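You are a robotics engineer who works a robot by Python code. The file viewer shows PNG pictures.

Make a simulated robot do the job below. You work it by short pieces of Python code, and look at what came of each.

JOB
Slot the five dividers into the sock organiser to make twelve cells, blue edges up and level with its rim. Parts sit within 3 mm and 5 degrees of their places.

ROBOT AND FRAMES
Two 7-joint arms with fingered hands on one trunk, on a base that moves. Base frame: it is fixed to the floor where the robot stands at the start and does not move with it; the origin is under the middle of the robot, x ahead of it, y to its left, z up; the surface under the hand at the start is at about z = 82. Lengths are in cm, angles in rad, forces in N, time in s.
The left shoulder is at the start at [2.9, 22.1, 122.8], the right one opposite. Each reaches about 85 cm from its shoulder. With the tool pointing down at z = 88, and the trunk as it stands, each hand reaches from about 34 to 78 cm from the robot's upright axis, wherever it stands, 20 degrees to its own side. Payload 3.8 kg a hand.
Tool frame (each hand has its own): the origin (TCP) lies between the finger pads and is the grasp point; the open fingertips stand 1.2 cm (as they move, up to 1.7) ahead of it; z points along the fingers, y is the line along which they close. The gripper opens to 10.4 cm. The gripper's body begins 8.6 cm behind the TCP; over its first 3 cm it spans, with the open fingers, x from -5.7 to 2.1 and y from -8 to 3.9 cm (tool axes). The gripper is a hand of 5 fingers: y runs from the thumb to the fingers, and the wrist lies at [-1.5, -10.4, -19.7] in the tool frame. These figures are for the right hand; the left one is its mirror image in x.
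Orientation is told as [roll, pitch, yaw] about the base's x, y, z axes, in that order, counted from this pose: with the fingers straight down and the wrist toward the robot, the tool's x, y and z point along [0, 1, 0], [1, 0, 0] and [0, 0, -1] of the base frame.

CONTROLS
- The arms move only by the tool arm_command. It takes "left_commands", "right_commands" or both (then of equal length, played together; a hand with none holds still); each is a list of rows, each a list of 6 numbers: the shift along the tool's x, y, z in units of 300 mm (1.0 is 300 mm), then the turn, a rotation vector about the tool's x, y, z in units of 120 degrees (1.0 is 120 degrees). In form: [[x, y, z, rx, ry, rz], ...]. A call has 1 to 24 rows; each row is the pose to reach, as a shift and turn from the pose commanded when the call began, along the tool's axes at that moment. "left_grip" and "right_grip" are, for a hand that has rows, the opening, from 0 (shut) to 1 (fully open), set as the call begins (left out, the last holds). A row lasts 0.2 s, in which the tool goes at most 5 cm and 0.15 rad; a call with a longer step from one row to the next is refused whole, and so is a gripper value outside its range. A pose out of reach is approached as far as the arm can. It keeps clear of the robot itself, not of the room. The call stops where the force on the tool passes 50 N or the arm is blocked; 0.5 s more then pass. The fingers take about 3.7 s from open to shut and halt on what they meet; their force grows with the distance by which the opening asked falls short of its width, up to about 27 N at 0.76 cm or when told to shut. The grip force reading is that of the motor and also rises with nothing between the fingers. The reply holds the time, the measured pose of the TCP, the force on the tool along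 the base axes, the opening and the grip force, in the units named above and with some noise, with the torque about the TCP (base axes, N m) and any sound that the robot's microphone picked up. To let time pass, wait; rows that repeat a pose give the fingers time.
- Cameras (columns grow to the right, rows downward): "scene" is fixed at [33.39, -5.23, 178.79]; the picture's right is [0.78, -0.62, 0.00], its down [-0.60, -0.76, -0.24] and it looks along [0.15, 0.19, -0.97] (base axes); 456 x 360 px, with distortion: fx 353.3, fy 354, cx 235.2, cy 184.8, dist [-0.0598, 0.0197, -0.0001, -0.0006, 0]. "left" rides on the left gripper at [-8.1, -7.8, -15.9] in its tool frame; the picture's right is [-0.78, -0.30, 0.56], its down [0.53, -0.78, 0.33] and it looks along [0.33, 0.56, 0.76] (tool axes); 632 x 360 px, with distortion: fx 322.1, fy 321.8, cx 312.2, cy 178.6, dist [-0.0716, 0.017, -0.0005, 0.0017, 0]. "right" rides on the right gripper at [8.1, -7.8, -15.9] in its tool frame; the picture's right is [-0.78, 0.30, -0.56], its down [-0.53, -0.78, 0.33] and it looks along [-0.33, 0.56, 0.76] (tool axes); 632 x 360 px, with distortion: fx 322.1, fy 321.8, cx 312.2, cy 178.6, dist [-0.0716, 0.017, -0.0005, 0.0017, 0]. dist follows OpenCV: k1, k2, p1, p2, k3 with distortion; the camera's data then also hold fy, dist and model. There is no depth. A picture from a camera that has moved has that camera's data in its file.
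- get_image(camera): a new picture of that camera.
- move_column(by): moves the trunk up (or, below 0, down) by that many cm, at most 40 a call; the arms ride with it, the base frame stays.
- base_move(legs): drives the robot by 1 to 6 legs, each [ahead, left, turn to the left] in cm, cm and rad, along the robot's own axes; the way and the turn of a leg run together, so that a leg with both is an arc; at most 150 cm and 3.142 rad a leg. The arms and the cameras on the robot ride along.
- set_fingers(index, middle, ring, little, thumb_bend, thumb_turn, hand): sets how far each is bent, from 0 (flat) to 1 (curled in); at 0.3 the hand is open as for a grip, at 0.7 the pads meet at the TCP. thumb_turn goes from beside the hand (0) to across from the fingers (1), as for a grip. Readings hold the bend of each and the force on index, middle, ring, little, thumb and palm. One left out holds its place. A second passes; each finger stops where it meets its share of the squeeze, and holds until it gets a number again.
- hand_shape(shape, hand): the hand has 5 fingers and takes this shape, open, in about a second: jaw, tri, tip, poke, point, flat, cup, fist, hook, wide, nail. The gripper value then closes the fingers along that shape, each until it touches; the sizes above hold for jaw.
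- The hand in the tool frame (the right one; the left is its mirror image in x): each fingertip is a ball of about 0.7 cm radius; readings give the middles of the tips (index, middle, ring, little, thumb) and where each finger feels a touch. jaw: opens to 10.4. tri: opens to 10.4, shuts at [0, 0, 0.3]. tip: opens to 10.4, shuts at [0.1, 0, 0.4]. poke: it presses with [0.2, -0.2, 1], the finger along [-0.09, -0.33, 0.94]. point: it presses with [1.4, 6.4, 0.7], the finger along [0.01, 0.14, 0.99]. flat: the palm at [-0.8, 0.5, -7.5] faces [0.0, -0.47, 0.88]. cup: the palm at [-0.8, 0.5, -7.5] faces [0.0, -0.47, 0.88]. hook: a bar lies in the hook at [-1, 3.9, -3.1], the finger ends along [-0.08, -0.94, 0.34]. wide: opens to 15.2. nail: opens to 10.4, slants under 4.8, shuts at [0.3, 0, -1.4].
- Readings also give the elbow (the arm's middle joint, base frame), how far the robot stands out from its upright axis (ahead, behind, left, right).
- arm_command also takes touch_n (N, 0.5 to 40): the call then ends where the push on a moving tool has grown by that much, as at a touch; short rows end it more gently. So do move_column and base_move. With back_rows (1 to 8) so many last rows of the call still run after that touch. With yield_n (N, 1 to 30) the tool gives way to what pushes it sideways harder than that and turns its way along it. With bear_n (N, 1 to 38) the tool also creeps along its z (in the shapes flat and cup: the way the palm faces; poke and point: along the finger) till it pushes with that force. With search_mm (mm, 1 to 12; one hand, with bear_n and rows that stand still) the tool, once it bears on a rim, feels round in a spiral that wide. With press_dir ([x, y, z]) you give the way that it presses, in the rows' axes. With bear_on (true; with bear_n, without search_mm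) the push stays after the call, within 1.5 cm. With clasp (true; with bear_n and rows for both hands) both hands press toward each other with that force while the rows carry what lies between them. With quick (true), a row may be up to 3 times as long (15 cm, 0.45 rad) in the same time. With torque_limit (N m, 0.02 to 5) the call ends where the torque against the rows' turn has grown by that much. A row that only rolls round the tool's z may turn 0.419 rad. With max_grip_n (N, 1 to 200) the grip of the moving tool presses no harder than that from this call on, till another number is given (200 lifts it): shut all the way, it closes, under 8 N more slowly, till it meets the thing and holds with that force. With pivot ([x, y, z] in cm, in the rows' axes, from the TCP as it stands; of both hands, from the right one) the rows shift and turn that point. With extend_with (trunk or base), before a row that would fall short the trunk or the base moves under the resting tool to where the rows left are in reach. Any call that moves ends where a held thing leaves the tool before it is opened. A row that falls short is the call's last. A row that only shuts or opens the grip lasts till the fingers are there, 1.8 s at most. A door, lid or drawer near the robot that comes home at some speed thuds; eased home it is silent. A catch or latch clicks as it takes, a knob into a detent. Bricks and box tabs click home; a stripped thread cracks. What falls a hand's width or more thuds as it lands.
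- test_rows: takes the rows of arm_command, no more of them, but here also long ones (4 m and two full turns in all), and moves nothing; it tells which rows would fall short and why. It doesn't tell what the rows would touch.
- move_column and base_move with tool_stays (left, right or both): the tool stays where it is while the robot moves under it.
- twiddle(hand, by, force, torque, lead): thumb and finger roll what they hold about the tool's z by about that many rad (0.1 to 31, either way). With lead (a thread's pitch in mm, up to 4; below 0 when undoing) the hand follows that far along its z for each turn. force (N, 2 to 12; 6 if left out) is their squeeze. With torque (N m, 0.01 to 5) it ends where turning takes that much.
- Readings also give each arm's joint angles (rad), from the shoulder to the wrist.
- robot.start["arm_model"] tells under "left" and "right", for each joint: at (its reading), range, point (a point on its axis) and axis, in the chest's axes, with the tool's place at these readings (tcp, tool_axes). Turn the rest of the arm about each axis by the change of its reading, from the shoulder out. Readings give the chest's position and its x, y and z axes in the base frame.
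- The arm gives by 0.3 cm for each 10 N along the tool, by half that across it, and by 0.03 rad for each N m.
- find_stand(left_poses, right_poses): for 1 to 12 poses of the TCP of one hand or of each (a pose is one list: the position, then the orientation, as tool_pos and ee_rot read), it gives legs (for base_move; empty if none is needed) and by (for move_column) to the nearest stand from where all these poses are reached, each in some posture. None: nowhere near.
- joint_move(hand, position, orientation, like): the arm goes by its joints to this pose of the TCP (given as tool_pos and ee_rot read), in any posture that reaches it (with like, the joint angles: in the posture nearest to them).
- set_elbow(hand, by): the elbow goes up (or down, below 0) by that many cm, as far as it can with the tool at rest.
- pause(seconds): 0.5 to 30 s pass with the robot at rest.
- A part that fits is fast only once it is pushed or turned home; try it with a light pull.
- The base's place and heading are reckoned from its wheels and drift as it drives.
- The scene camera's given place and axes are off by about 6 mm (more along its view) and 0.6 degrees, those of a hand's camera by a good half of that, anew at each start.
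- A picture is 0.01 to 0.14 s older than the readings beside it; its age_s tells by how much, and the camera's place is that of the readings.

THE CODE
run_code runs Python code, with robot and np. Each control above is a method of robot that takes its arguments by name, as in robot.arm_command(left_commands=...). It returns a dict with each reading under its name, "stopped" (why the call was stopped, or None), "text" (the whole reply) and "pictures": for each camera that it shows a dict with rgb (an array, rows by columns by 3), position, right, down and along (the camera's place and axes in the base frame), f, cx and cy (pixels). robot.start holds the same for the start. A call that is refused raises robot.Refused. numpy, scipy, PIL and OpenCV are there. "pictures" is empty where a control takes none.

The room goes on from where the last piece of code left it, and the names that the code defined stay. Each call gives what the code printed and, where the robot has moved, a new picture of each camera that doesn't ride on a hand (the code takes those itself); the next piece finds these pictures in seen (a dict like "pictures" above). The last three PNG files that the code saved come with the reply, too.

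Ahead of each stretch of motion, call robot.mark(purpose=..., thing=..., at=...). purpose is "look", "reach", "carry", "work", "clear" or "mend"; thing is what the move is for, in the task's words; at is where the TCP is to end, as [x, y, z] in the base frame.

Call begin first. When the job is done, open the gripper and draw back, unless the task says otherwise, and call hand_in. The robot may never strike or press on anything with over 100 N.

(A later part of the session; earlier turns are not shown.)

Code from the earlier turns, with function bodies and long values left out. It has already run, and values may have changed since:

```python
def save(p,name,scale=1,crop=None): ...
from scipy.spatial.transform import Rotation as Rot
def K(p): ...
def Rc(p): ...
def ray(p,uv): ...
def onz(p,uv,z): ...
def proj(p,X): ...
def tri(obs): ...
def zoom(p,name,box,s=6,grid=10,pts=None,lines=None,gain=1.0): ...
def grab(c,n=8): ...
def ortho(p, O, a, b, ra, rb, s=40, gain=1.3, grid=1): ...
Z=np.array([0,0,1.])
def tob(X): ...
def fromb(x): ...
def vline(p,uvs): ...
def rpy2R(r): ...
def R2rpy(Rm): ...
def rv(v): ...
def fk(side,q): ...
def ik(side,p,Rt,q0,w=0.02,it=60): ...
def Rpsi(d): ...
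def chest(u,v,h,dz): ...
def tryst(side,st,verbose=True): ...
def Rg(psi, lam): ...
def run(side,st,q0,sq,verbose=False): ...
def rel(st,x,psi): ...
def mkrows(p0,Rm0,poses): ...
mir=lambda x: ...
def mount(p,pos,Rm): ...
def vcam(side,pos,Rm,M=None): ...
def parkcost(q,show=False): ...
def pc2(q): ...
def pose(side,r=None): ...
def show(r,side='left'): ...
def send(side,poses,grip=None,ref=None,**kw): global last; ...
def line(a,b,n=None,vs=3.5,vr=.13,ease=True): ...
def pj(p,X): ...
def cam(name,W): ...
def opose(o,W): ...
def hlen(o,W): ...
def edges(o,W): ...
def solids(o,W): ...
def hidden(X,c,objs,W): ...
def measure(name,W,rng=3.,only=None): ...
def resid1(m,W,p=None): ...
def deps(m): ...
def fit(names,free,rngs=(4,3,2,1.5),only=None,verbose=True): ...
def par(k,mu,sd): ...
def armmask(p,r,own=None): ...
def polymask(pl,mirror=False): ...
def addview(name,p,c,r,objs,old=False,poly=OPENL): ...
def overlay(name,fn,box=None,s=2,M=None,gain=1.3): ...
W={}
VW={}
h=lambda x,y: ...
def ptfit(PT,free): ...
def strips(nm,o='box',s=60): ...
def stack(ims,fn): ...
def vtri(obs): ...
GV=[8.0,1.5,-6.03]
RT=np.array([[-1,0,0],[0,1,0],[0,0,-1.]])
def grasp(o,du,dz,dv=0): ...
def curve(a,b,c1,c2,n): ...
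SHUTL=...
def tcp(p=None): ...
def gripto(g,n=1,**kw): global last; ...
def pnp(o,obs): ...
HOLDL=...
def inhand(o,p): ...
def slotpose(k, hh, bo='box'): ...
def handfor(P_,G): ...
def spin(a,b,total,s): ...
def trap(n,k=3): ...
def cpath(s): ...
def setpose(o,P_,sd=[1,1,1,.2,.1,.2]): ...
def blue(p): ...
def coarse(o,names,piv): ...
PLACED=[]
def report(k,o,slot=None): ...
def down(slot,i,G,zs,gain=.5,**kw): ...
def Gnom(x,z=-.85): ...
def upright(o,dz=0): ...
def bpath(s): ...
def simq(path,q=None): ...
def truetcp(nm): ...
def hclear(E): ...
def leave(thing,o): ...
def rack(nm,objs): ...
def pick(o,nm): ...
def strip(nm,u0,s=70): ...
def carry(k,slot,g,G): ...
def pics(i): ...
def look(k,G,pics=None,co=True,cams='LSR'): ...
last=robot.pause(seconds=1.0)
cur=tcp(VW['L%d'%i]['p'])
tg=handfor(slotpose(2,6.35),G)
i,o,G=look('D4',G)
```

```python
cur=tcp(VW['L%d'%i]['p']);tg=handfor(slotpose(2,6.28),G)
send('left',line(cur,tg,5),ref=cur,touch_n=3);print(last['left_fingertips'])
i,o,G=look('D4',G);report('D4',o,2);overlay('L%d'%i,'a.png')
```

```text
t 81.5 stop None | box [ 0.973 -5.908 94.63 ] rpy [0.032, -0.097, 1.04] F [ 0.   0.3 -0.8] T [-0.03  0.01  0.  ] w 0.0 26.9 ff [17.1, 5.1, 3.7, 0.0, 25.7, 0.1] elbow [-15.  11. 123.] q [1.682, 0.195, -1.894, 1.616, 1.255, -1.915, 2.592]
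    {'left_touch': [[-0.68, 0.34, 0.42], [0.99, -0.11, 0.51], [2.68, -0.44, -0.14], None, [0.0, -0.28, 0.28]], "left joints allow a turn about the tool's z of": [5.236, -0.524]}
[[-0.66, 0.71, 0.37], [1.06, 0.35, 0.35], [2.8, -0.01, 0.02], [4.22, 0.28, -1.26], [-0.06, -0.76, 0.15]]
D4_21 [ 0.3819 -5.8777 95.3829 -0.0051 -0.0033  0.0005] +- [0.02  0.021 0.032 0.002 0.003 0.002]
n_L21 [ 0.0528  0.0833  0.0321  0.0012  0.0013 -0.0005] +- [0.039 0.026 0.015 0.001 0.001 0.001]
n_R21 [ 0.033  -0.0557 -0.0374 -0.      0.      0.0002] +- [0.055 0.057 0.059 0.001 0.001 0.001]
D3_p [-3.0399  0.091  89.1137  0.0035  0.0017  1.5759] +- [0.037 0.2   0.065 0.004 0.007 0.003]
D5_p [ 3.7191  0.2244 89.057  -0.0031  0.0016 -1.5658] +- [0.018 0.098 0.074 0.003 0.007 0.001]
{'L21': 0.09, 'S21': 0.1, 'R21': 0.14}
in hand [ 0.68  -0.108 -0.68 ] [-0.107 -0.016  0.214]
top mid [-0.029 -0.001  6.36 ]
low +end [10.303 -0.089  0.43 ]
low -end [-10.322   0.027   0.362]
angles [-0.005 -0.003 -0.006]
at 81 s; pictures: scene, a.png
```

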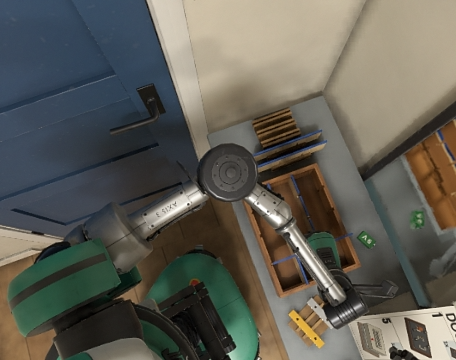

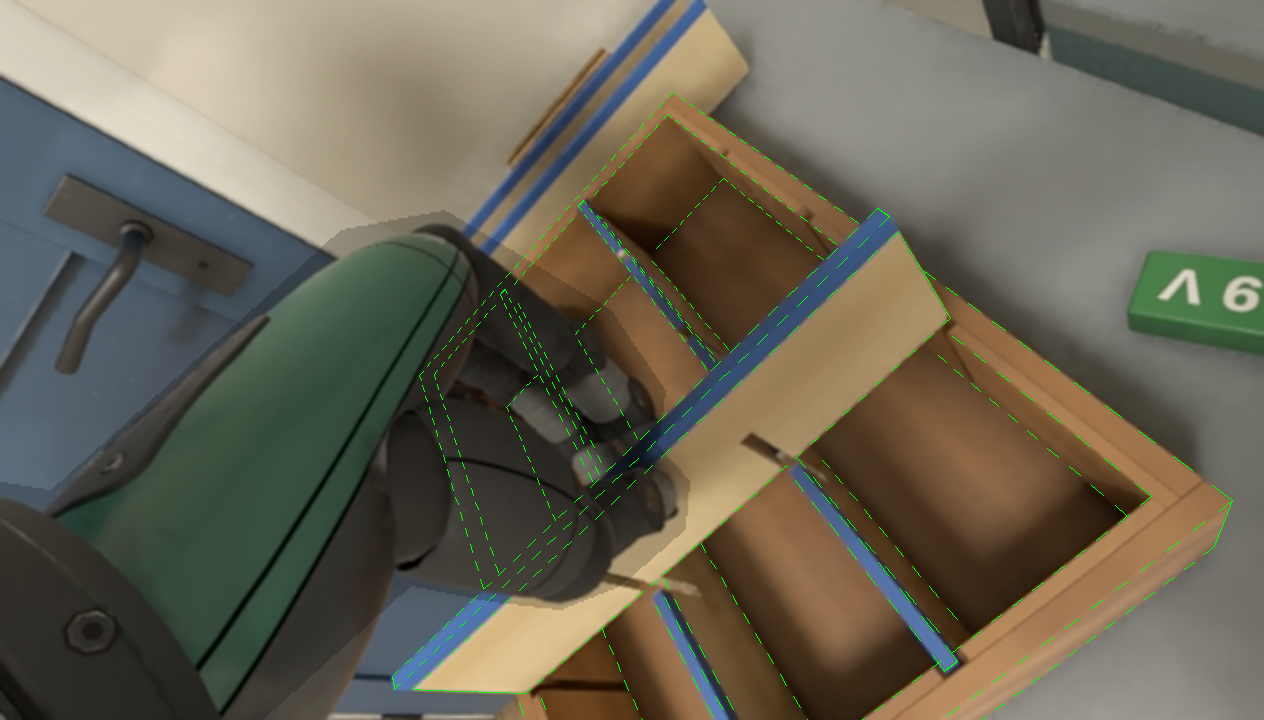

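```python
t,Rm=opose('D4_16',W)
stack([ortho(cam(n,W),t-.22*Rm[:,1],Rm[:,0],Rm[:,2],(-5.5,5.5),(-6.6,-2.4),110,grid=.5) for n in('L16','R16')],'b.png')
down(2,i,G,[6.15,5.9,5.6,5.2,4.7,4.2,3.7,3.3],gain=.7,touch_n=3)
i,o,G=look('D4',G);report('D4',o,2);overlay('L%d'%i,'a.png')
```

```text
t 82.9 stop stopped in row 5 (left hand): the force on the tool changed by as much as was asked; the commanded pose now lies on the row's line, as far along as the tool got | box [ 0.915 -6.117 93.82 ] rpy [0.033, -0.094, 1.042] F [-0.2 -0.6  0.1] T [-0.01 -0.03  0.02] w 0.0 26.8 ff [16.9, 5.0, 3.7, 0.0, 25.0, 0.1] elbow [-15.  11. 123.] q [1.667, 0.192, -1.899, 1.609, 1.244, -1.908, 2.597]
    {'left_touch': [[-0.7, 0.32, 0.38], [1.04, -0.09, 0.35], [2.65, -0.36, -0.06], None, [0.02, -0.34, 0.28]], "left joints allow a turn about the tool's z of": [2.269, -0.524], 'stopped in row 5 (left hand)': "the force on the tool changed by as much as was asked; the commanded pose now lies on the row's line, as far along as the tool got"}
D4_22 [ 0.3294 -5.9287 94.6672 -0.0039 -0.0011  0.0051] +- [0.02  0.021 0.031 0.002 0.003 0.002]
n_L22 [ 0.0613  0.1205 -0.028   0.0017  0.0014  0.0015] +- [0.038 0.024 0.014 0.001 0.001 0.001]
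n_R22 [ 0.02   -0.0421 -0.0262 -0.      0.      0.0006] +- [0.057 0.058 0.062 0.001 0.001 0.001]
D3_p [-3.0459  0.0907 89.0974  0.0024  0.0012  1.5757] +- [0.034 0.2   0.064 0.004 0.007 0.003]
D5_p [ 3.7127  0.2069 89.0542 -0.0007  0.0013 -1.5657] +- [0.017 0.107 0.073 0.003 0.007 0.001]
{'L22': 0.1, 'S22': 0.1, 'R22': 0.14}
in hand [ 0.652 -0.159 -0.704] [-0.106 -0.011  0.216]
top mid [-0.082 -0.051  5.644]
low +end [10.237 -0.086 -0.308]
low -end [-10.388  -0.064  -0.331]
angles [-0.004 -0.001 -0.001]
at 83 s; pictures: scene, b.png, a.png
```

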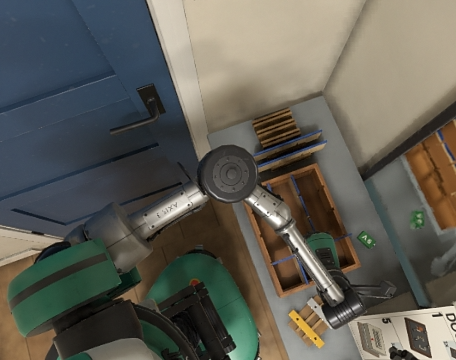

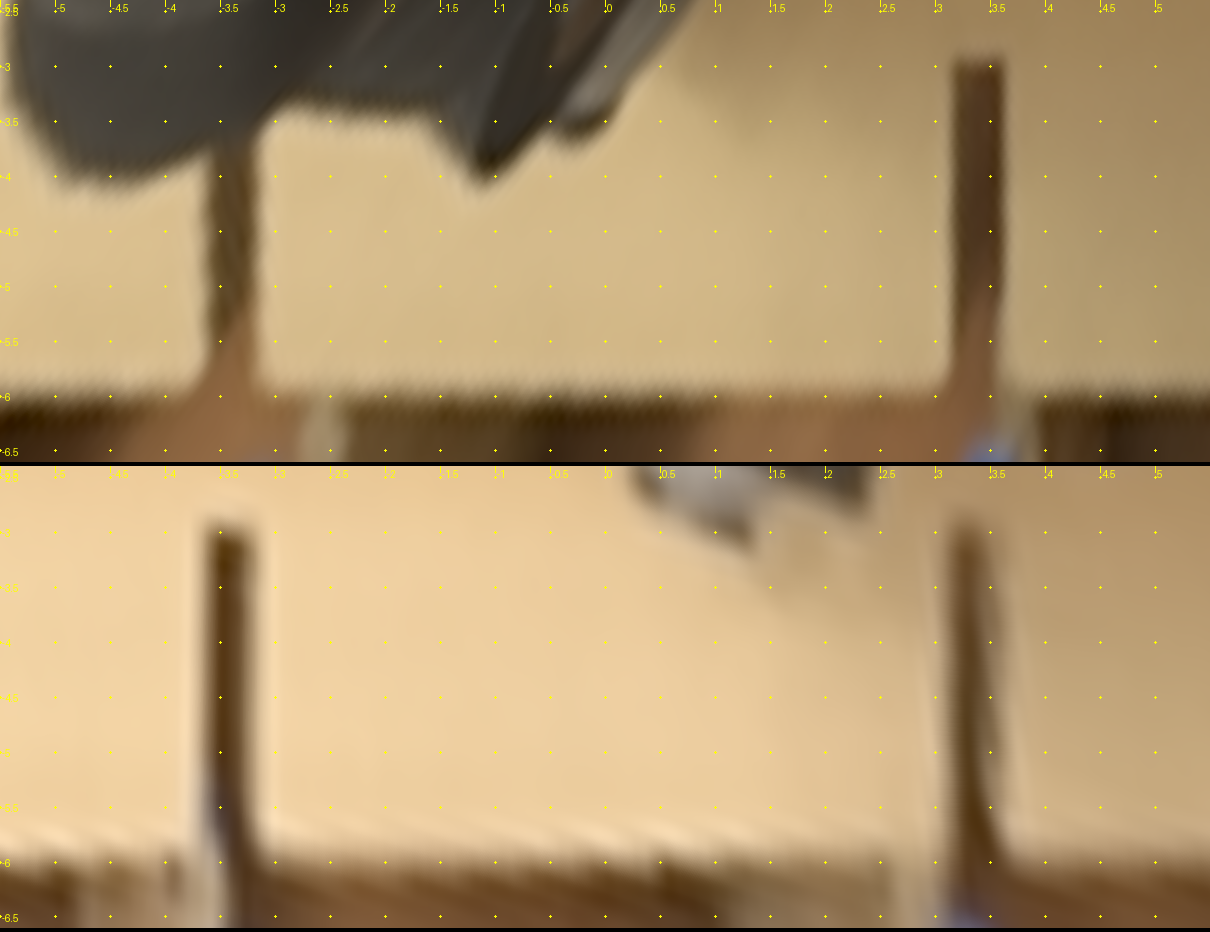

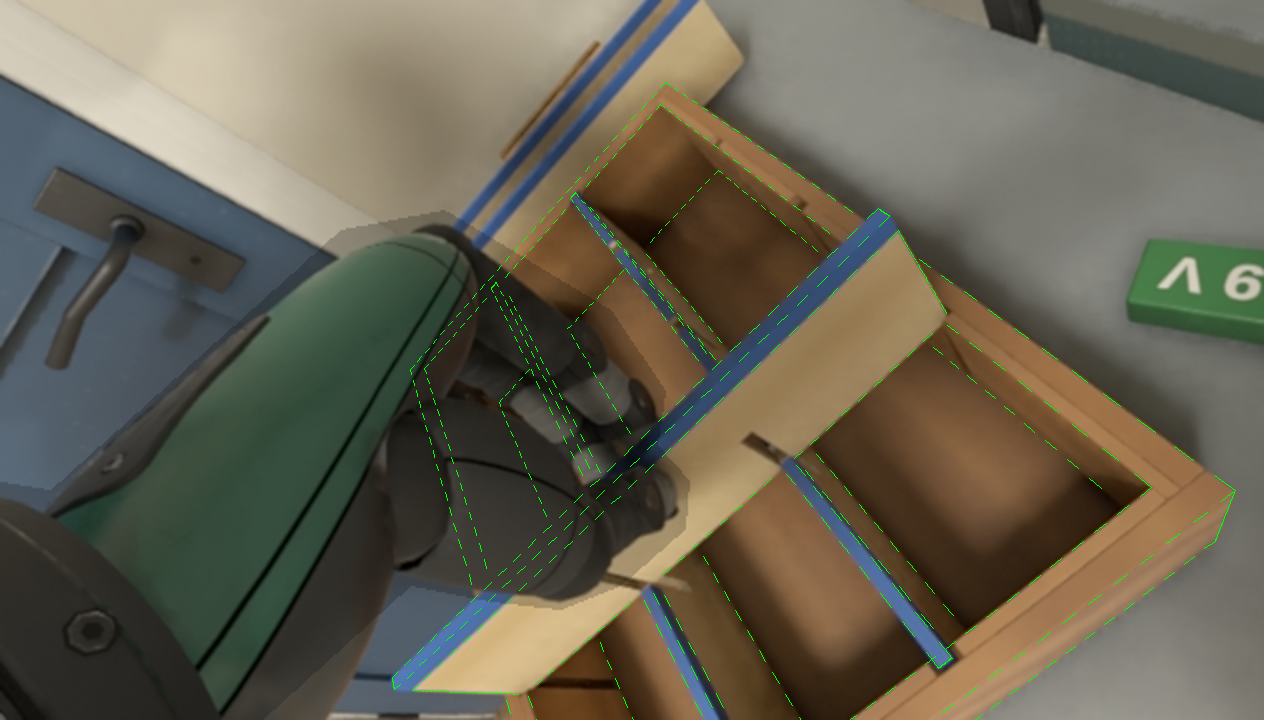

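```python
down(2,i,G,[5.62,5.4,5.0,4.5,4.0,3.5,3.1,2.8,2.5,2.0,1.5,1.0,.5,.2,0,-.2,-.35],gain=1.15,touch_n=5)
i,o,G=look('D4',G);report('D4',o,2);overlay('L%d'%i,'a.png')
```

```text
t 86.9 stop stopped in row 17 (left hand): the force on the tool changed by as much as was asked; the commanded pose now lies on the row's line, as far along as the tool got | box [ 1.087 -5.903 88.36 ] rpy [0.033, -0.104, 1.042] F [0.4 0.1 1.1] T [ 0.02  0.05 -0.01] w 0.0 26.4 ff [16.2, 6.1, 3.2, 1.4, 25.4, 0.1] elbow [-15.  10. 120.] q [1.564, 0.155, -1.953, 1.527, 1.162, -1.843, 2.609]
    {'left_touch': [[-0.55, 0.33, 0.39], [0.92, -0.13, 0.36], [2.72, -0.39, -0.14], [4.11, 0.56, -0.53], [0.0, -0.28, 0.33]], "left joints allow a turn about the tool's z of": [2.094, -0.524], 'stopped in row 17 (left hand)': "the force on the tool changed by as much as was asked; the commanded pose now lies on the row's line, as far along as the tool got"}
D4_23 [ 0.4869 -5.8293 89.211   0.0004  0.0097  0.0061] +- [0.032 0.031 0.041 0.003 0.006 0.004]
n_L23 [-0.0865  0.0988  0.0707  0.0012 -0.0007 -0.0014] +- [0.033 0.016 0.012 0.001 0.001 0.001]
n_R23 [-0.0028 -0.031   0.0075  0.0003  0.0001  0.0004] +- [0.071 0.067 0.082 0.001 0.001 0.001]
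D3_p [-3.0067  0.1586 89.0739  0.0096 -0.0003  1.5759] +- [0.063 0.106 0.081 0.006 0.008 0.004]
D5_p [ 3.7237  0.1927 89.0493 -0.0001  0.0009 -1.5657] +- [0.019 0.121 0.066 0.003 0.006 0.001]
{'L23': 0.09, 'S23': 0.1, 'R23': 0.15}
in hand [ 0.764 -0.071 -0.802] [-0.109  0.     0.22 ]
top mid [0.076 0.047 0.188]
low +end [10.33   0.049 -5.876]
low -end [-10.294   0.05   -5.676]
angles [ 0.    0.01 -0.  ]
at 87 s; pictures: scene, a.png
```

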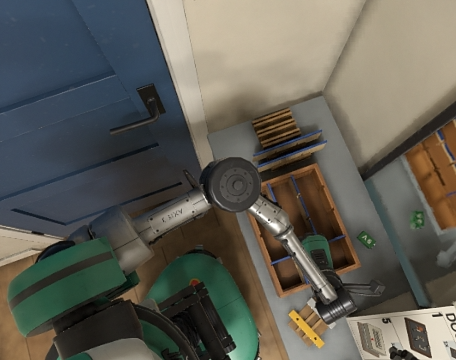

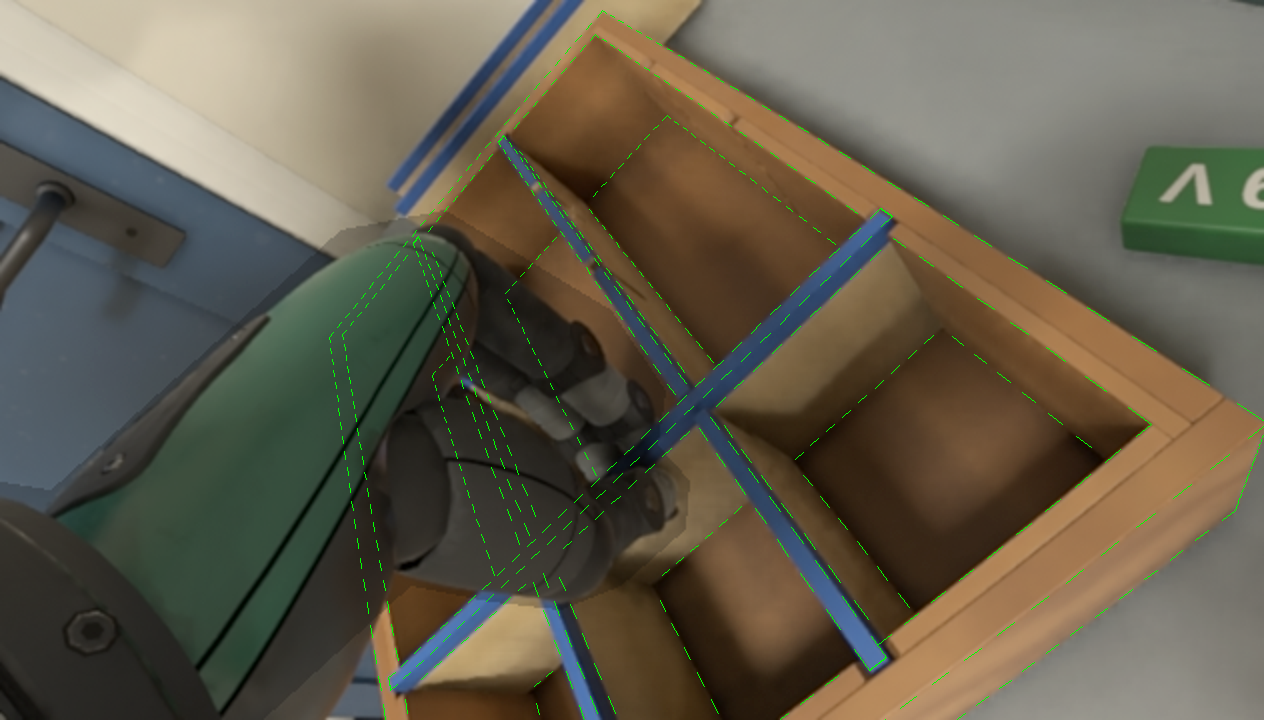

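```python
robot.mark(purpose='clear',thing='short divider',at=[float(x) for x in tcp()[0]+3.6*Z])
gripto(.15)
HL=HOLDL;HOLDL=SHUTL
i,o,G=look('D4',G,co=False);report('D4',o,2);overlay('L%d'%i,'a.png');HOLDL=HL
zoom(VW['R%d'%i]['p'],'b.png',(50,110,240,200),7,grid=0)
```

```text
t 88.5 stop None | box [ 1.097 -5.9   88.31 ] rpy [0.031, -0.104, 1.042] F [0.2 0.6 1.1] T [0.05 0.01 0.  ] w 1.62 0.1 ff [0.1, 0.1, 0.0, 0.0, 0.1, 0.0] elbow [-15.  10. 120.] q [1.564, 0.155, -1.953, 1.529, 1.161, -1.843, 2.613]
    {'left_mean force': [-0.13, 0.12, 0.44], 'right_mean force': [0.1, 0.1, 0.06], "left joints allow a turn about the tool's z of": [2.094, -0.524]}
[[-0.61, 1.39, 0.41], [1.14, 1.46, 0.41], [2.74, 1.48, -0.05], [4.2, 1.7, -1.2], [0.0, -1.58, 0.31]]
D4_24 [ 0.3968 -5.8138 89.101  -0.0003 -0.0005  0.0046] +- [0.031 0.031 0.042 0.004 0.006 0.004]
n_L24 [-0.0842  0.0998  0.0728  0.0013 -0.0006 -0.0015] +- [0.033 0.016 0.012 0.001 0.001 0.001]
n_R24 [-0.0056 -0.0365  0.0071  0.0002  0.0001  0.0004] +- [0.072 0.067 0.083 0.001 0.001 0.001]
D3_p [-3.0409  0.175  89.0886  0.0033  0.0013  1.5764] +- [0.058 0.121 0.081 0.006 0.008 0.004]
D5_p [ 3.7256  0.1693 89.0553 -0.0003  0.0013 -1.5659] +- [0.019 0.134 0.067 0.003 0.006 0.001]
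{'L24': 0.1, 'S24': 0.1, 'R24': 0.17}
in hand [ 0.853 -0.082 -0.733] [-0.108 -0.008  0.219]
top mid [-0.014  0.063  0.078]
low +end [10.301  0.045 -5.881]
low -end [-10.324   0.077  -5.891]
angles [-0.    -0.    -0.002]
at 88 s; pictures: scene, a.png, b.png
```

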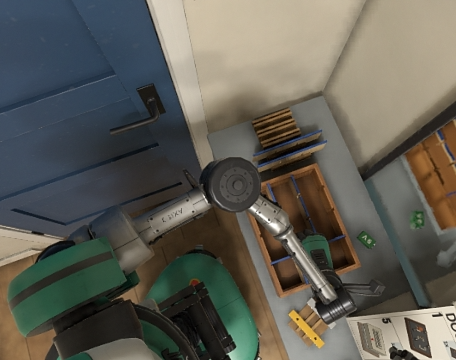

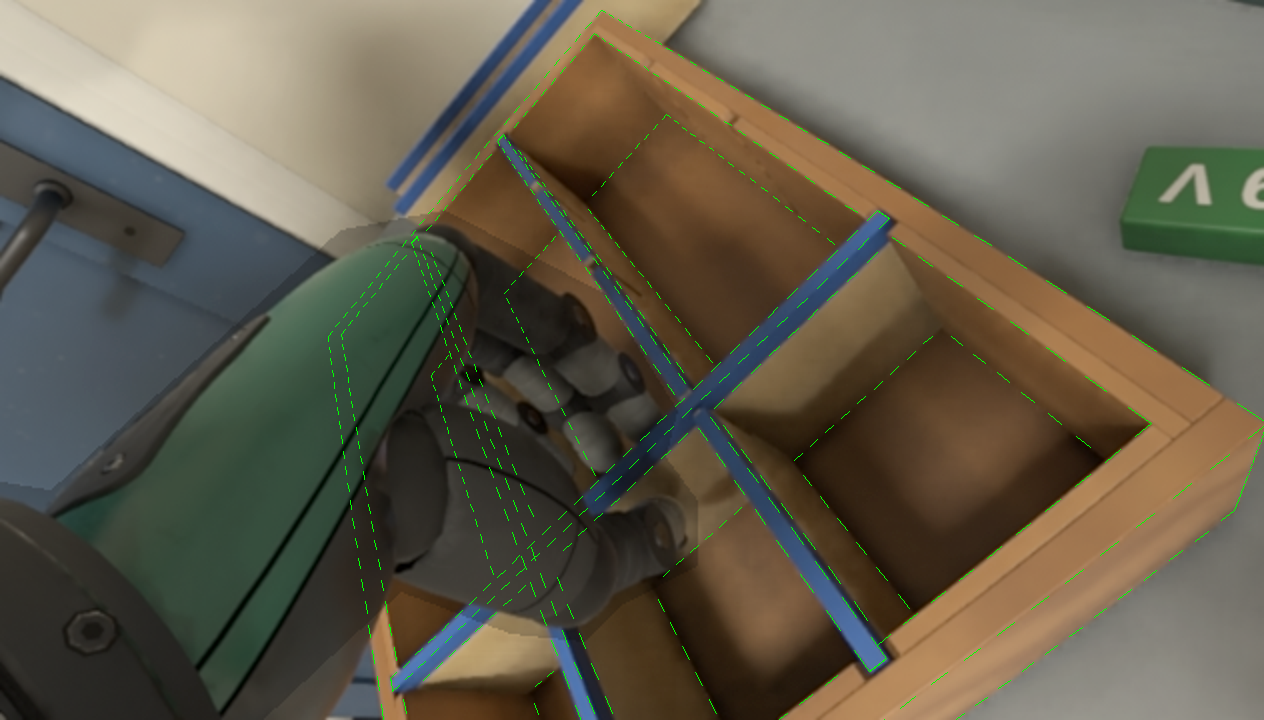

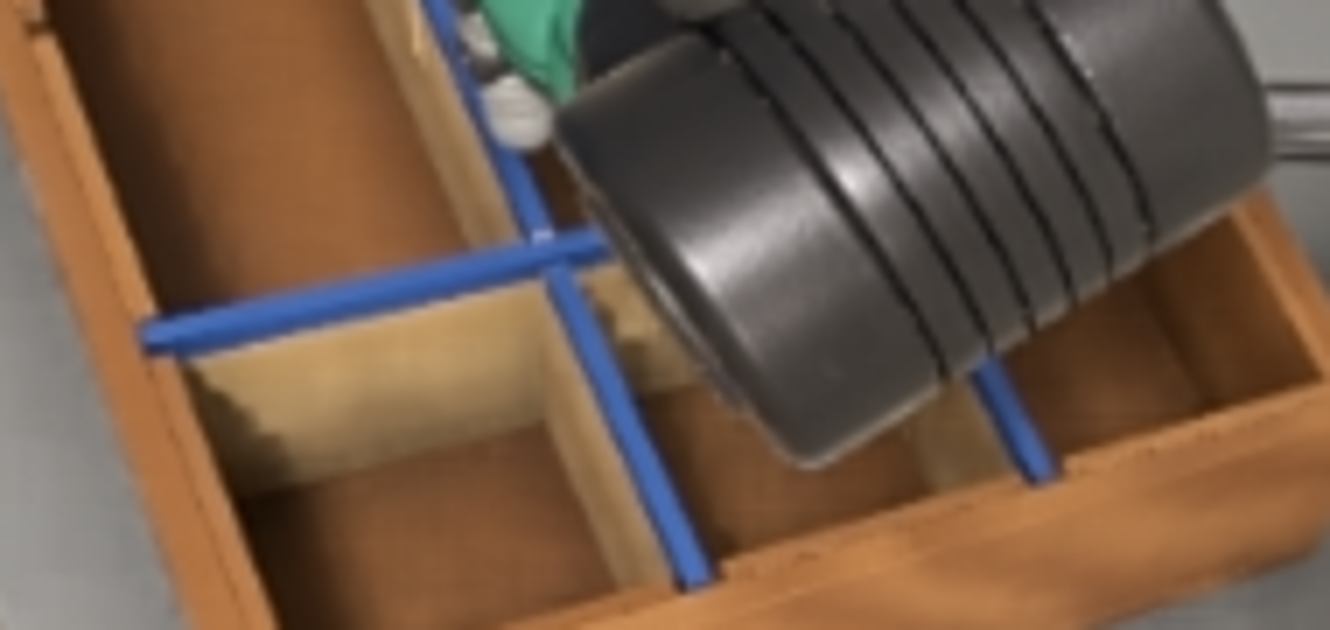

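```python
setpose('D4_p',opose(o,W),[.1,.1,.1,.02,.01,.005]);PLACED.append('D4_p')
GV[:]=[8.0,1.49,-6.0]
GS=(np.array([.7,0.0,-.72]),RT@Rot.from_euler('xyz',[-.06,-.045,.10]).as_matrix())
def goto(o):
    P_=opose(o,W);hov=handfor((P_[0]+3.8*Z,P_[1]),GS);cur=truetcp('L%d'%i)
    up=(cur[0]+3.6*Z,cur[1]);total=R2rpy(hov[1])[2]-R2rpy(cur[1])[2]
    n=int(np.linalg.norm(hov[0]-up[0])/3.2)+4
    path=[(cur[0]+z*Z,cur[1]) for z in(.8,2,3.2)]+[(up[0]+(hov[0]-up[0])*s+Z*1.0*np.sin(np.pi*s**.8),spin(up,hov,total,s)) for s in trap(n,4)]
    E=simq(path);tr=robot.test_rows(left_commands=mkrows(*cur,path));print(hclear(E),tr['text'])
    assert tr['text'].startswith('every') and hclear(E)[0]>9.5 and hclear(E)[1]<31.5
    robot.mark(purpose='reach',thing='short divider',at=[float(x) for x in hov[0]-3.8*Z])
    send('left',path,ref=cur)
goto('E2');rack('e',['E1','E2'])
```

```text
(np.float64(24.651645085908065), np.float64(23.978411992430765)) every row is in reach
left fingertips at the last pose, as now bent (base frame): [[67.3, 14.0, 91.6], [65.8, 14.7, 91.7], [64.2, 15.3, 92.2], [63.0, 16.0, 93.5], [65.7, 11.4, 91.5]]
t 92.1 stop None | box [ 6.926 22.922 91.88 ] rpy [0.062, -0.057, 1.177] F [ 0.4 -0.6  0.2] T [ 0.01 -0.02  0.02] w 1.62 0.1 ff [0.1, 0.0, 0.0, 0.1, 0.0, 0.0] elbow [-22.  24. 124.] q [1.717, 0.695, -2.042, 1.405, 1.112, -1.564, 2.112]
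    {"left joints allow a turn about the tool's z of": [3.142, -1.047]}
E1 [ 6.3257 19.5368 88.8978 -0.004   0.0028  0.0226] +- [0.024 0.018 0.022 0.004 0.002 0.002]
E2 [ 6.2678 22.9327 88.8958  0.0004  0.0024  0.0235] +- [0.025 0.021 0.022 0.005 0.002 0.002]
D3_p [-3.0431  0.1345 89.0791  0.0001 -0.0019  1.5767] +- [0.021 0.112 0.085 0.003 0.007 0.002]
D5_p [ 3.7784  0.2609 89.0356  0.0029 -0.0005 -1.5653] +- [0.029 0.093 0.076 0.004 0.007 0.002]
D4_p [ 0.3872 -5.8242 89.148   0.0036 -0.0027  0.0057] +- [0.065 0.025 0.042 0.005 0.005 0.003]
n_Re [ 0.0309 -0.0063 -0.0472  0.0009  0.0001  0.0005] +- [0.041 0.038 0.033 0.001 0.001 0.001]
n_Le [ 0.0418 -0.0094 -0.07   -0.0003  0.001  -0.0012] +- [0.04  0.034 0.029 0.002 0.002 0.002]
{'Le': 0.07, 'Se': 0.1, 'Re': 0.1}
at 92 s; pictures: scene, a.png, b.png
```

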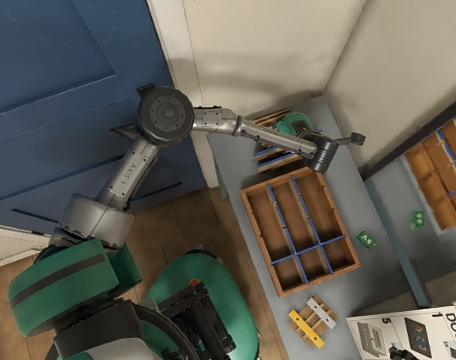

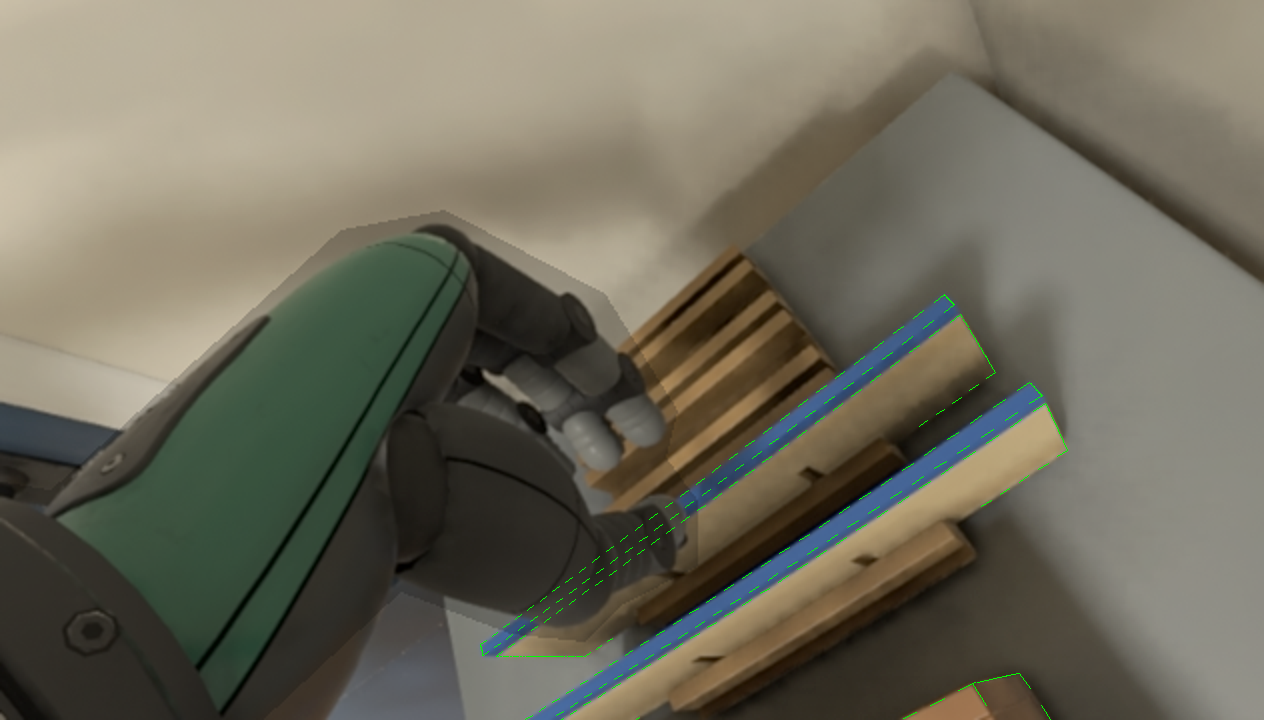

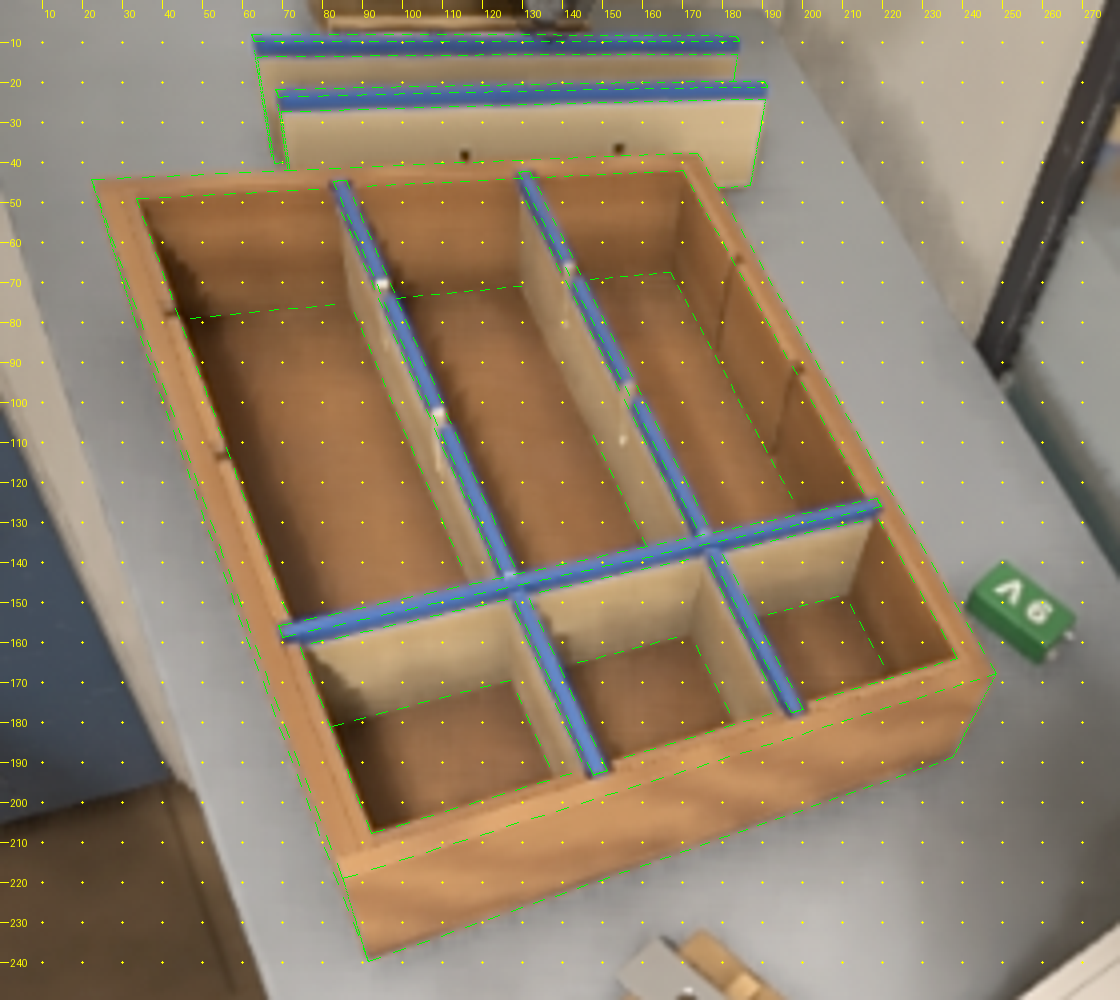

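```python
g=pick('E2','Le')
GH=(np.array([.72,-.03,-.72]),RT@Rot.from_euler('xyz',[-.1,-.025,.215]).as_matrix())
if last['left_fingertips'][0][0]<-.42 and last['left_finger forces'][4]>20:
    i,o,G=carry('D2',1,g,GH)
else: save(grab('left',2),'a.png',2)
```

```text
[ 7.006 22.953 91.989] [ 6.93  22.924 88.141]
t 94.2 stop None | box [ 6.754 22.835 88.07 ] rpy [0.054, -0.054, 1.181] F [ 0.2  0.2 -0.7] T [ 0.    0.03 -0.02] w 1.62 0.0 ff [0.0, 0.0, 0.1, 0.0, 0.1, 0.1] elbow [-22.  23. 122.] q [1.655, 0.661, -2.075, 1.361, 1.093, -1.494, 2.159]
    {"left joints allow a turn about the tool's z of": [1.571, -1.047]}
t 95.8 stop None | box [ 6.742 22.936 88.03 ] rpy [0.055, -0.055, 1.177] F [-0.6  0.2 -0.3] T [ 0.02 -0.02 -0.12] w 0.0 27.1 ff [14.3, 6.7, 4.5, 0.1, 25.7, 0.0] elbow [-22.  23. 122.] q [1.655, 0.663, -2.075, 1.365, 1.093, -1.492, 2.157]
    {'left_mean force': [-0.07, 0.01, 0.14], 'left_touch': [[-0.49, 0.4, 0.44], [0.96, 0.21, 0.27], [2.68, -0.03, 0.02], None, [0.06, -0.14, 0.27]], 'right_mean force': [0.17, 0.12, -0.26], "left joints allow a turn about the tool's z of": [1.571, -1.047]}
[[-0.55, 0.75, 0.34], [1.15, 0.7, 0.4], [2.77, 0.37, -0.07], [4.11, 0.34, -1.22], [-0.16, -0.53, 0.26]]
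(np.float64(24.13395881593465), np.float64(24.877079194526186)) [-17.34  16.84 125.02  18.13   1.76   0.41  -1.95   1.75   1.24  -1.86   2.51] every row is in reach
left fingertips at the last pose, as now bent (base frame): [[54.9, -5.2, 87.9], [53.5, -4.5, 87.9], [51.8, -3.9, 88.4], [50.6, -3.4, 89.6], [53.9, -6.1, 87.9]]
t 99.7 stop None | box [ 0.93   1.312 95.27 ] rpy [0.046, -0.089, 1.052] F [-0.4 -0.2 -0.1] T [ 0.03 -0.02  0.  ] w 0.0 27.2 ff [17.8, 6.2, 2.6, 0.1, 26.4, 0.0] elbow [-17.  16. 126.] q [1.794, 0.384, -2.004, 1.745, 1.279, -1.815, 2.536]
    {'left_touch': [[-0.59, 0.45, 0.44], [0.98, 0.03, 0.3], [2.61, -0.2, -0.12], None, [0.01, -0.02, 0.25]], "left joints allow a turn about the tool's z of": [5.061, -0.698]}
D2_25 [ 0.4886  1.6    96.0108 -0.0034  0.0097  0.0402] +- [0.023 0.032 0.032 0.003 0.003 0.002]
n_L25 [-0.0811 -0.0344  0.0454  0.0013 -0.0005 -0.0008] +- [0.042 0.031 0.032 0.001 0.001 0.001]
n_R25 [ 0.04   -0.0386 -0.0421  0.0001  0.0002  0.0006] +- [0.052 0.056 0.04  0.001 0.001 0.001]
D3_p [-3.0451  0.0904 89.0895  0.0005 -0.0015  1.5763] +- [0.016 0.2   0.036 0.003 0.007 0.002]
D5_p [ 3.7417  0.1638 89.104  -0.0011 -0.0001 -1.5646] +- [0.012 0.094 0.038 0.003 0.004 0.001]
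D4_p [ 0.3937 -5.801  89.1115  0.0033 -0.0018  0.006 ] +- [0.024 0.029 0.047 0.002 0.005 0.002]
{'L25': 0.09, 'S25': 0.08, 'R25': 0.1}
in hand [ 0.573  0.289 -0.705] [-0.103 -0.012  0.243]
top mid [ 0.123 -0.044  6.988]
low +end [10.372  0.285  0.924]
low -end [-10.24   -0.417   1.124]
angles [-0.003  0.01   0.034]
at 100 s; pictures: scene, a.png, b.png, c.png
```

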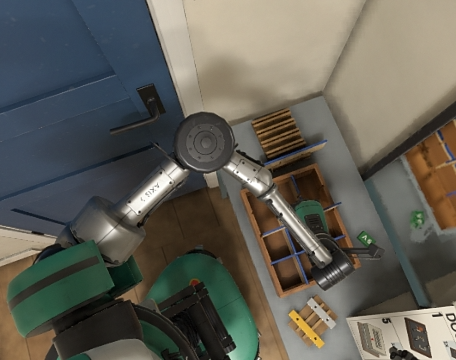

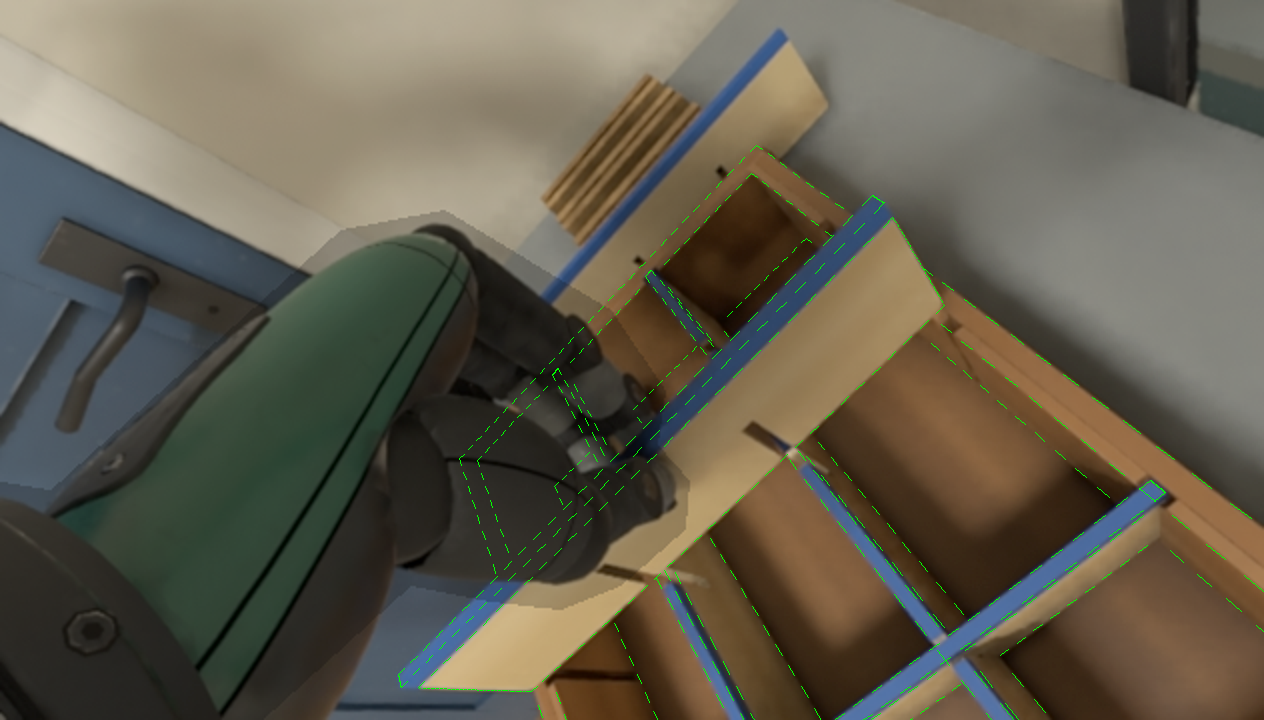

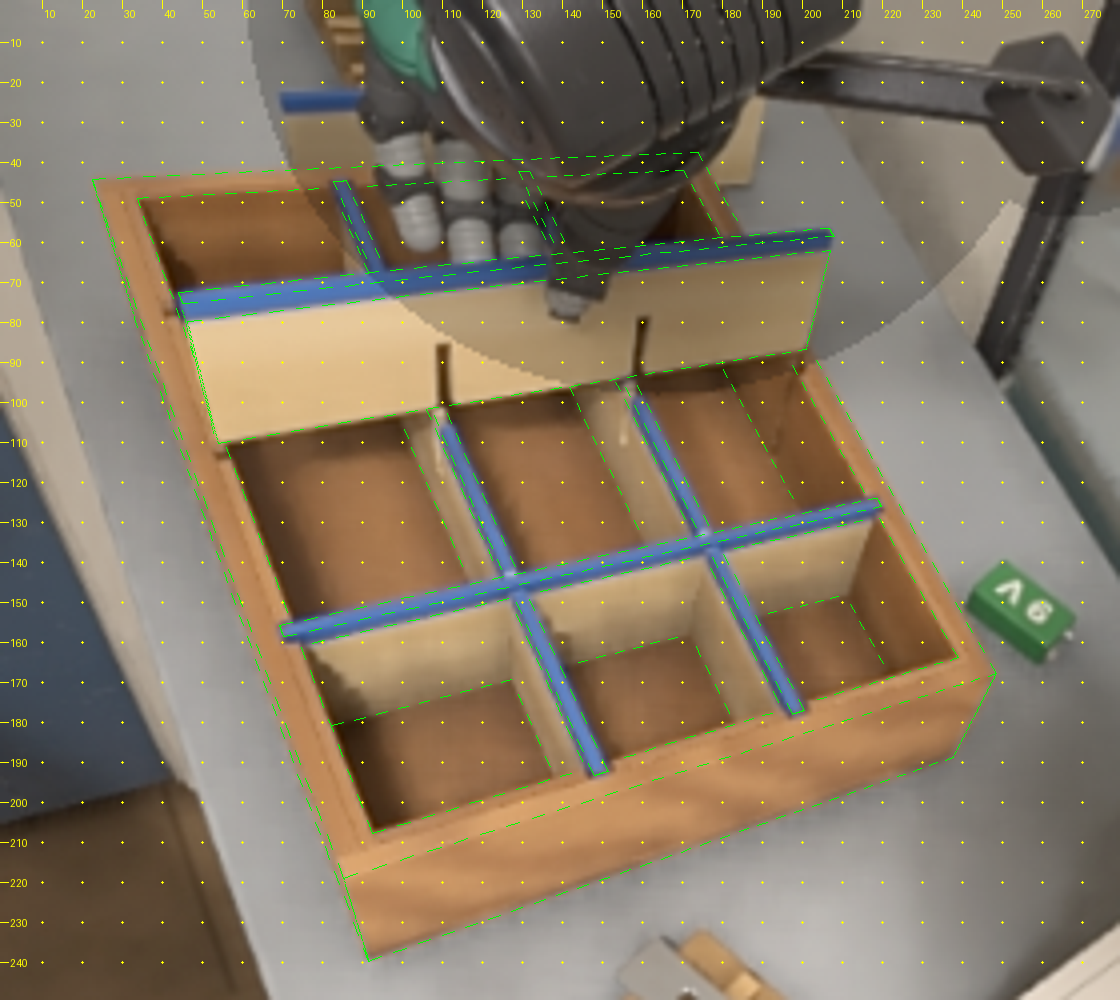

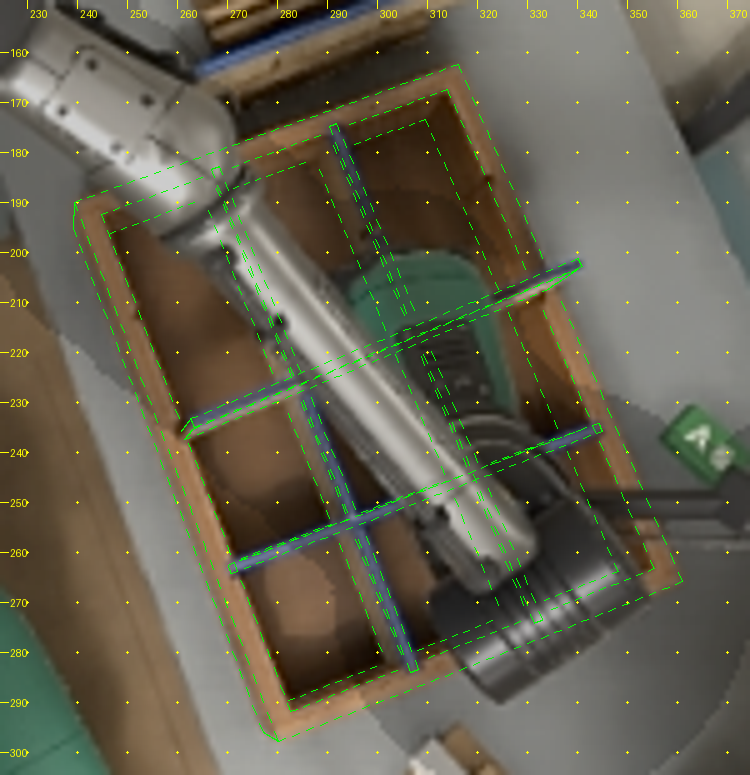

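```python
cur=tcp(VW['L%d'%i]['p']);tg=handfor(slotpose(1,6.25),G)
send('left',line(cur,tg,4),ref=cur,touch_n=3);print(last['left_fingertips'])
i,o,G=look('D2',G);report('D2',o,1);overlay('L%d'%i,'a.png')
```

```text
t 101.0 stop None | box [ 1.048  1.466 94.65 ] rpy [0.035, -0.096, 1.018] F [ 0.4  0.7 -0.5] T [ 0.02 -0.03  0.01] w 0.0 27.6 ff [18.4, 6.2, 3.2, 0.0, 28.0, 0.1] elbow [-17.  17. 126.] q [1.789, 0.391, -2.018, 1.768, 1.244, -1.798, 2.534]
    {'left_touch': [[-0.68, 0.48, 0.34], [0.97, 0.13, 0.27], [2.54, -0.13, 0.04], None, [-0.01, -0.09, 0.3]], "left joints allow a turn about the tool's z of": [1.92, -0.698]}
[[-0.56, 1.02, 0.53], [1.09, 0.6, 0.3], [2.67, 0.28, -0.03], [4.11, 0.34, -1.22], [-0.16, -0.53, 0.26]]
D2_26 [ 0.4487  1.7969 95.2735 -0.0054 -0.0109 -0.0353] +- [0.023 0.028 0.031 0.003 0.003 0.002]
n_L26 [-0.0211 -0.0249  0.0089  0.0019  0.0001 -0.0015] +- [0.042 0.03  0.031 0.001 0.001 0.001]
n_R26 [ 0.0383 -0.0484 -0.0399 -0.0002  0.      0.0006] +- [0.053 0.057 0.041 0.001 0.001 0.001]
D3_p [-3.0418  0.0903 89.1083  0.0017 -0.0016  1.576 ] +- [0.016 0.2   0.037 0.003 0.007 0.002]
D5_p [ 3.7399  0.1515 89.112  -0.0018 -0.0005 -1.5645] +- [0.013 0.103 0.041 0.003 0.005 0.001]
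D4_p [ 0.3972 -5.7804 89.0846  0.0016 -0.0017  0.006 ] +- [0.024 0.029 0.047 0.002 0.005 0.002]
{'L26': 0.08, 'S26': 0.08, 'R26': 0.11}
in hand [ 0.48   0.261 -0.669] [-0.106 -0.028  0.201]
top mid [0.085 0.153 6.25 ]
low +end [10.451 -0.309  0.399]
low -end [-10.155   0.546   0.175]
angles [-0.005 -0.011 -0.041]
at 101 s; pictures: scene, a.png
```

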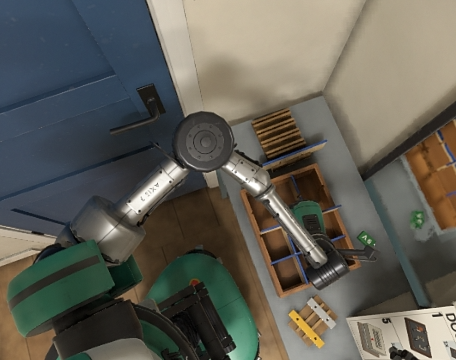

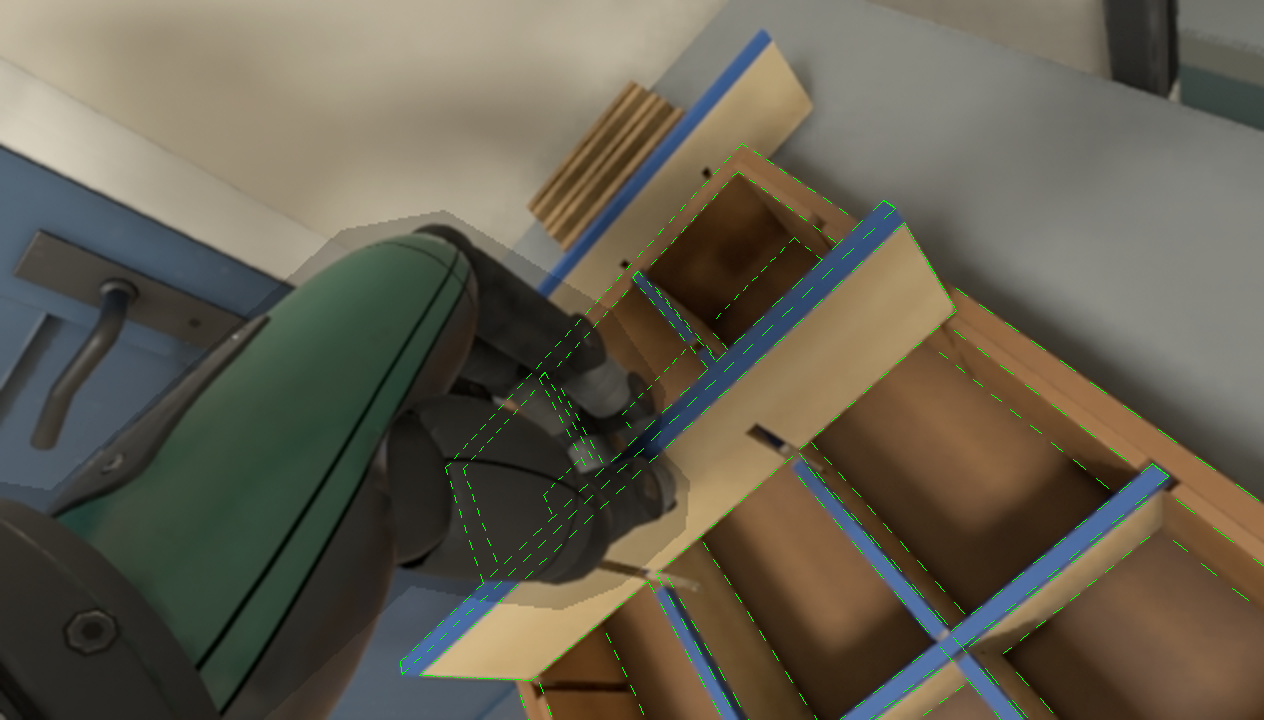

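```python
cur=tcp(VW['L%d'%i]['p']);tg=handfor(slotpose(1,6.25),G)
send('left',line(cur,tg,5),ref=cur,touch_n=3);print(last['left_fingertips'],last['left_bend'])
i,o,G=look('D2',G);report('D2',o,1);overlay('L%d'%i,'a.png')
```

```text
t 102.4 stop None | box [ 0.737  1.323 94.62 ] rpy [0.045, -0.098, 1.053] F [ 0.2 -0.   0. ] T [-0.03  0.   -0.04] w 0.0 27.2 ff [17.3, 6.4, 2.9, 0.1, 26.7, 0.0] elbow [-17.  16. 126.] q [1.78, 0.379, -2.007, 1.747, 1.267, -1.819, 2.553]
    {'left_touch': [[-0.61, 0.48, 0.38], [0.98, 0.06, 0.28], [2.75, -0.23, -0.17], None, [0.15, -0.07, 0.32]], "left joints allow a turn about the tool's z of": [2.094, -0.524]}
[[-0.5, 0.92, 0.48], [1.09, 0.6, 0.3], [2.82, 0.35, 0.02], [4.11, 0.34, -1.22], [-0.02, -0.48, 0.33]] [0.68, 0.7, 0.71, 0.71, 0.7, 1.0]
D2_27 [ 0.1881  1.5981 95.3239  0.0008  0.0022  0.0103] +- [0.022 0.033 0.035 0.003 0.003 0.002]
n_L27 [-0.0508  0.1097  0.1116  0.001  -0.0008 -0.0015] +- [0.042 0.03  0.036 0.001 0.001 0.001]
n_R27 [ 0.041  -0.06   -0.0467 -0.0002 -0.      0.0005] +- [0.053 0.057 0.041 0.001 0.001 0.001]
D3_p [-3.0479  0.0905 89.1158  0.0018 -0.0005  1.5758] +- [0.016 0.2   0.04  0.003 0.007 0.002]
D5_p [ 3.7369  0.1902 89.1207 -0.0016 -0.0005 -1.5649] +- [0.013 0.093 0.04  0.003 0.004 0.001]
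D4_p [ 0.3968 -5.7843 89.0937  0.0009 -0.0018  0.0055] +- [0.024 0.032 0.05  0.002 0.005 0.002]
{'L27': 0.08, 'S27': 0.09, 'R27': 0.1}
in hand [ 0.679  0.2   -0.577] [-0.102 -0.021  0.211]
top mid [-0.177 -0.044  6.301]
low +end [10.122  0.004  0.314]
low -end [-10.502  -0.082   0.359]
angles [0.001 0.002 0.004]
at 102 s; pictures: scene, a.png
```

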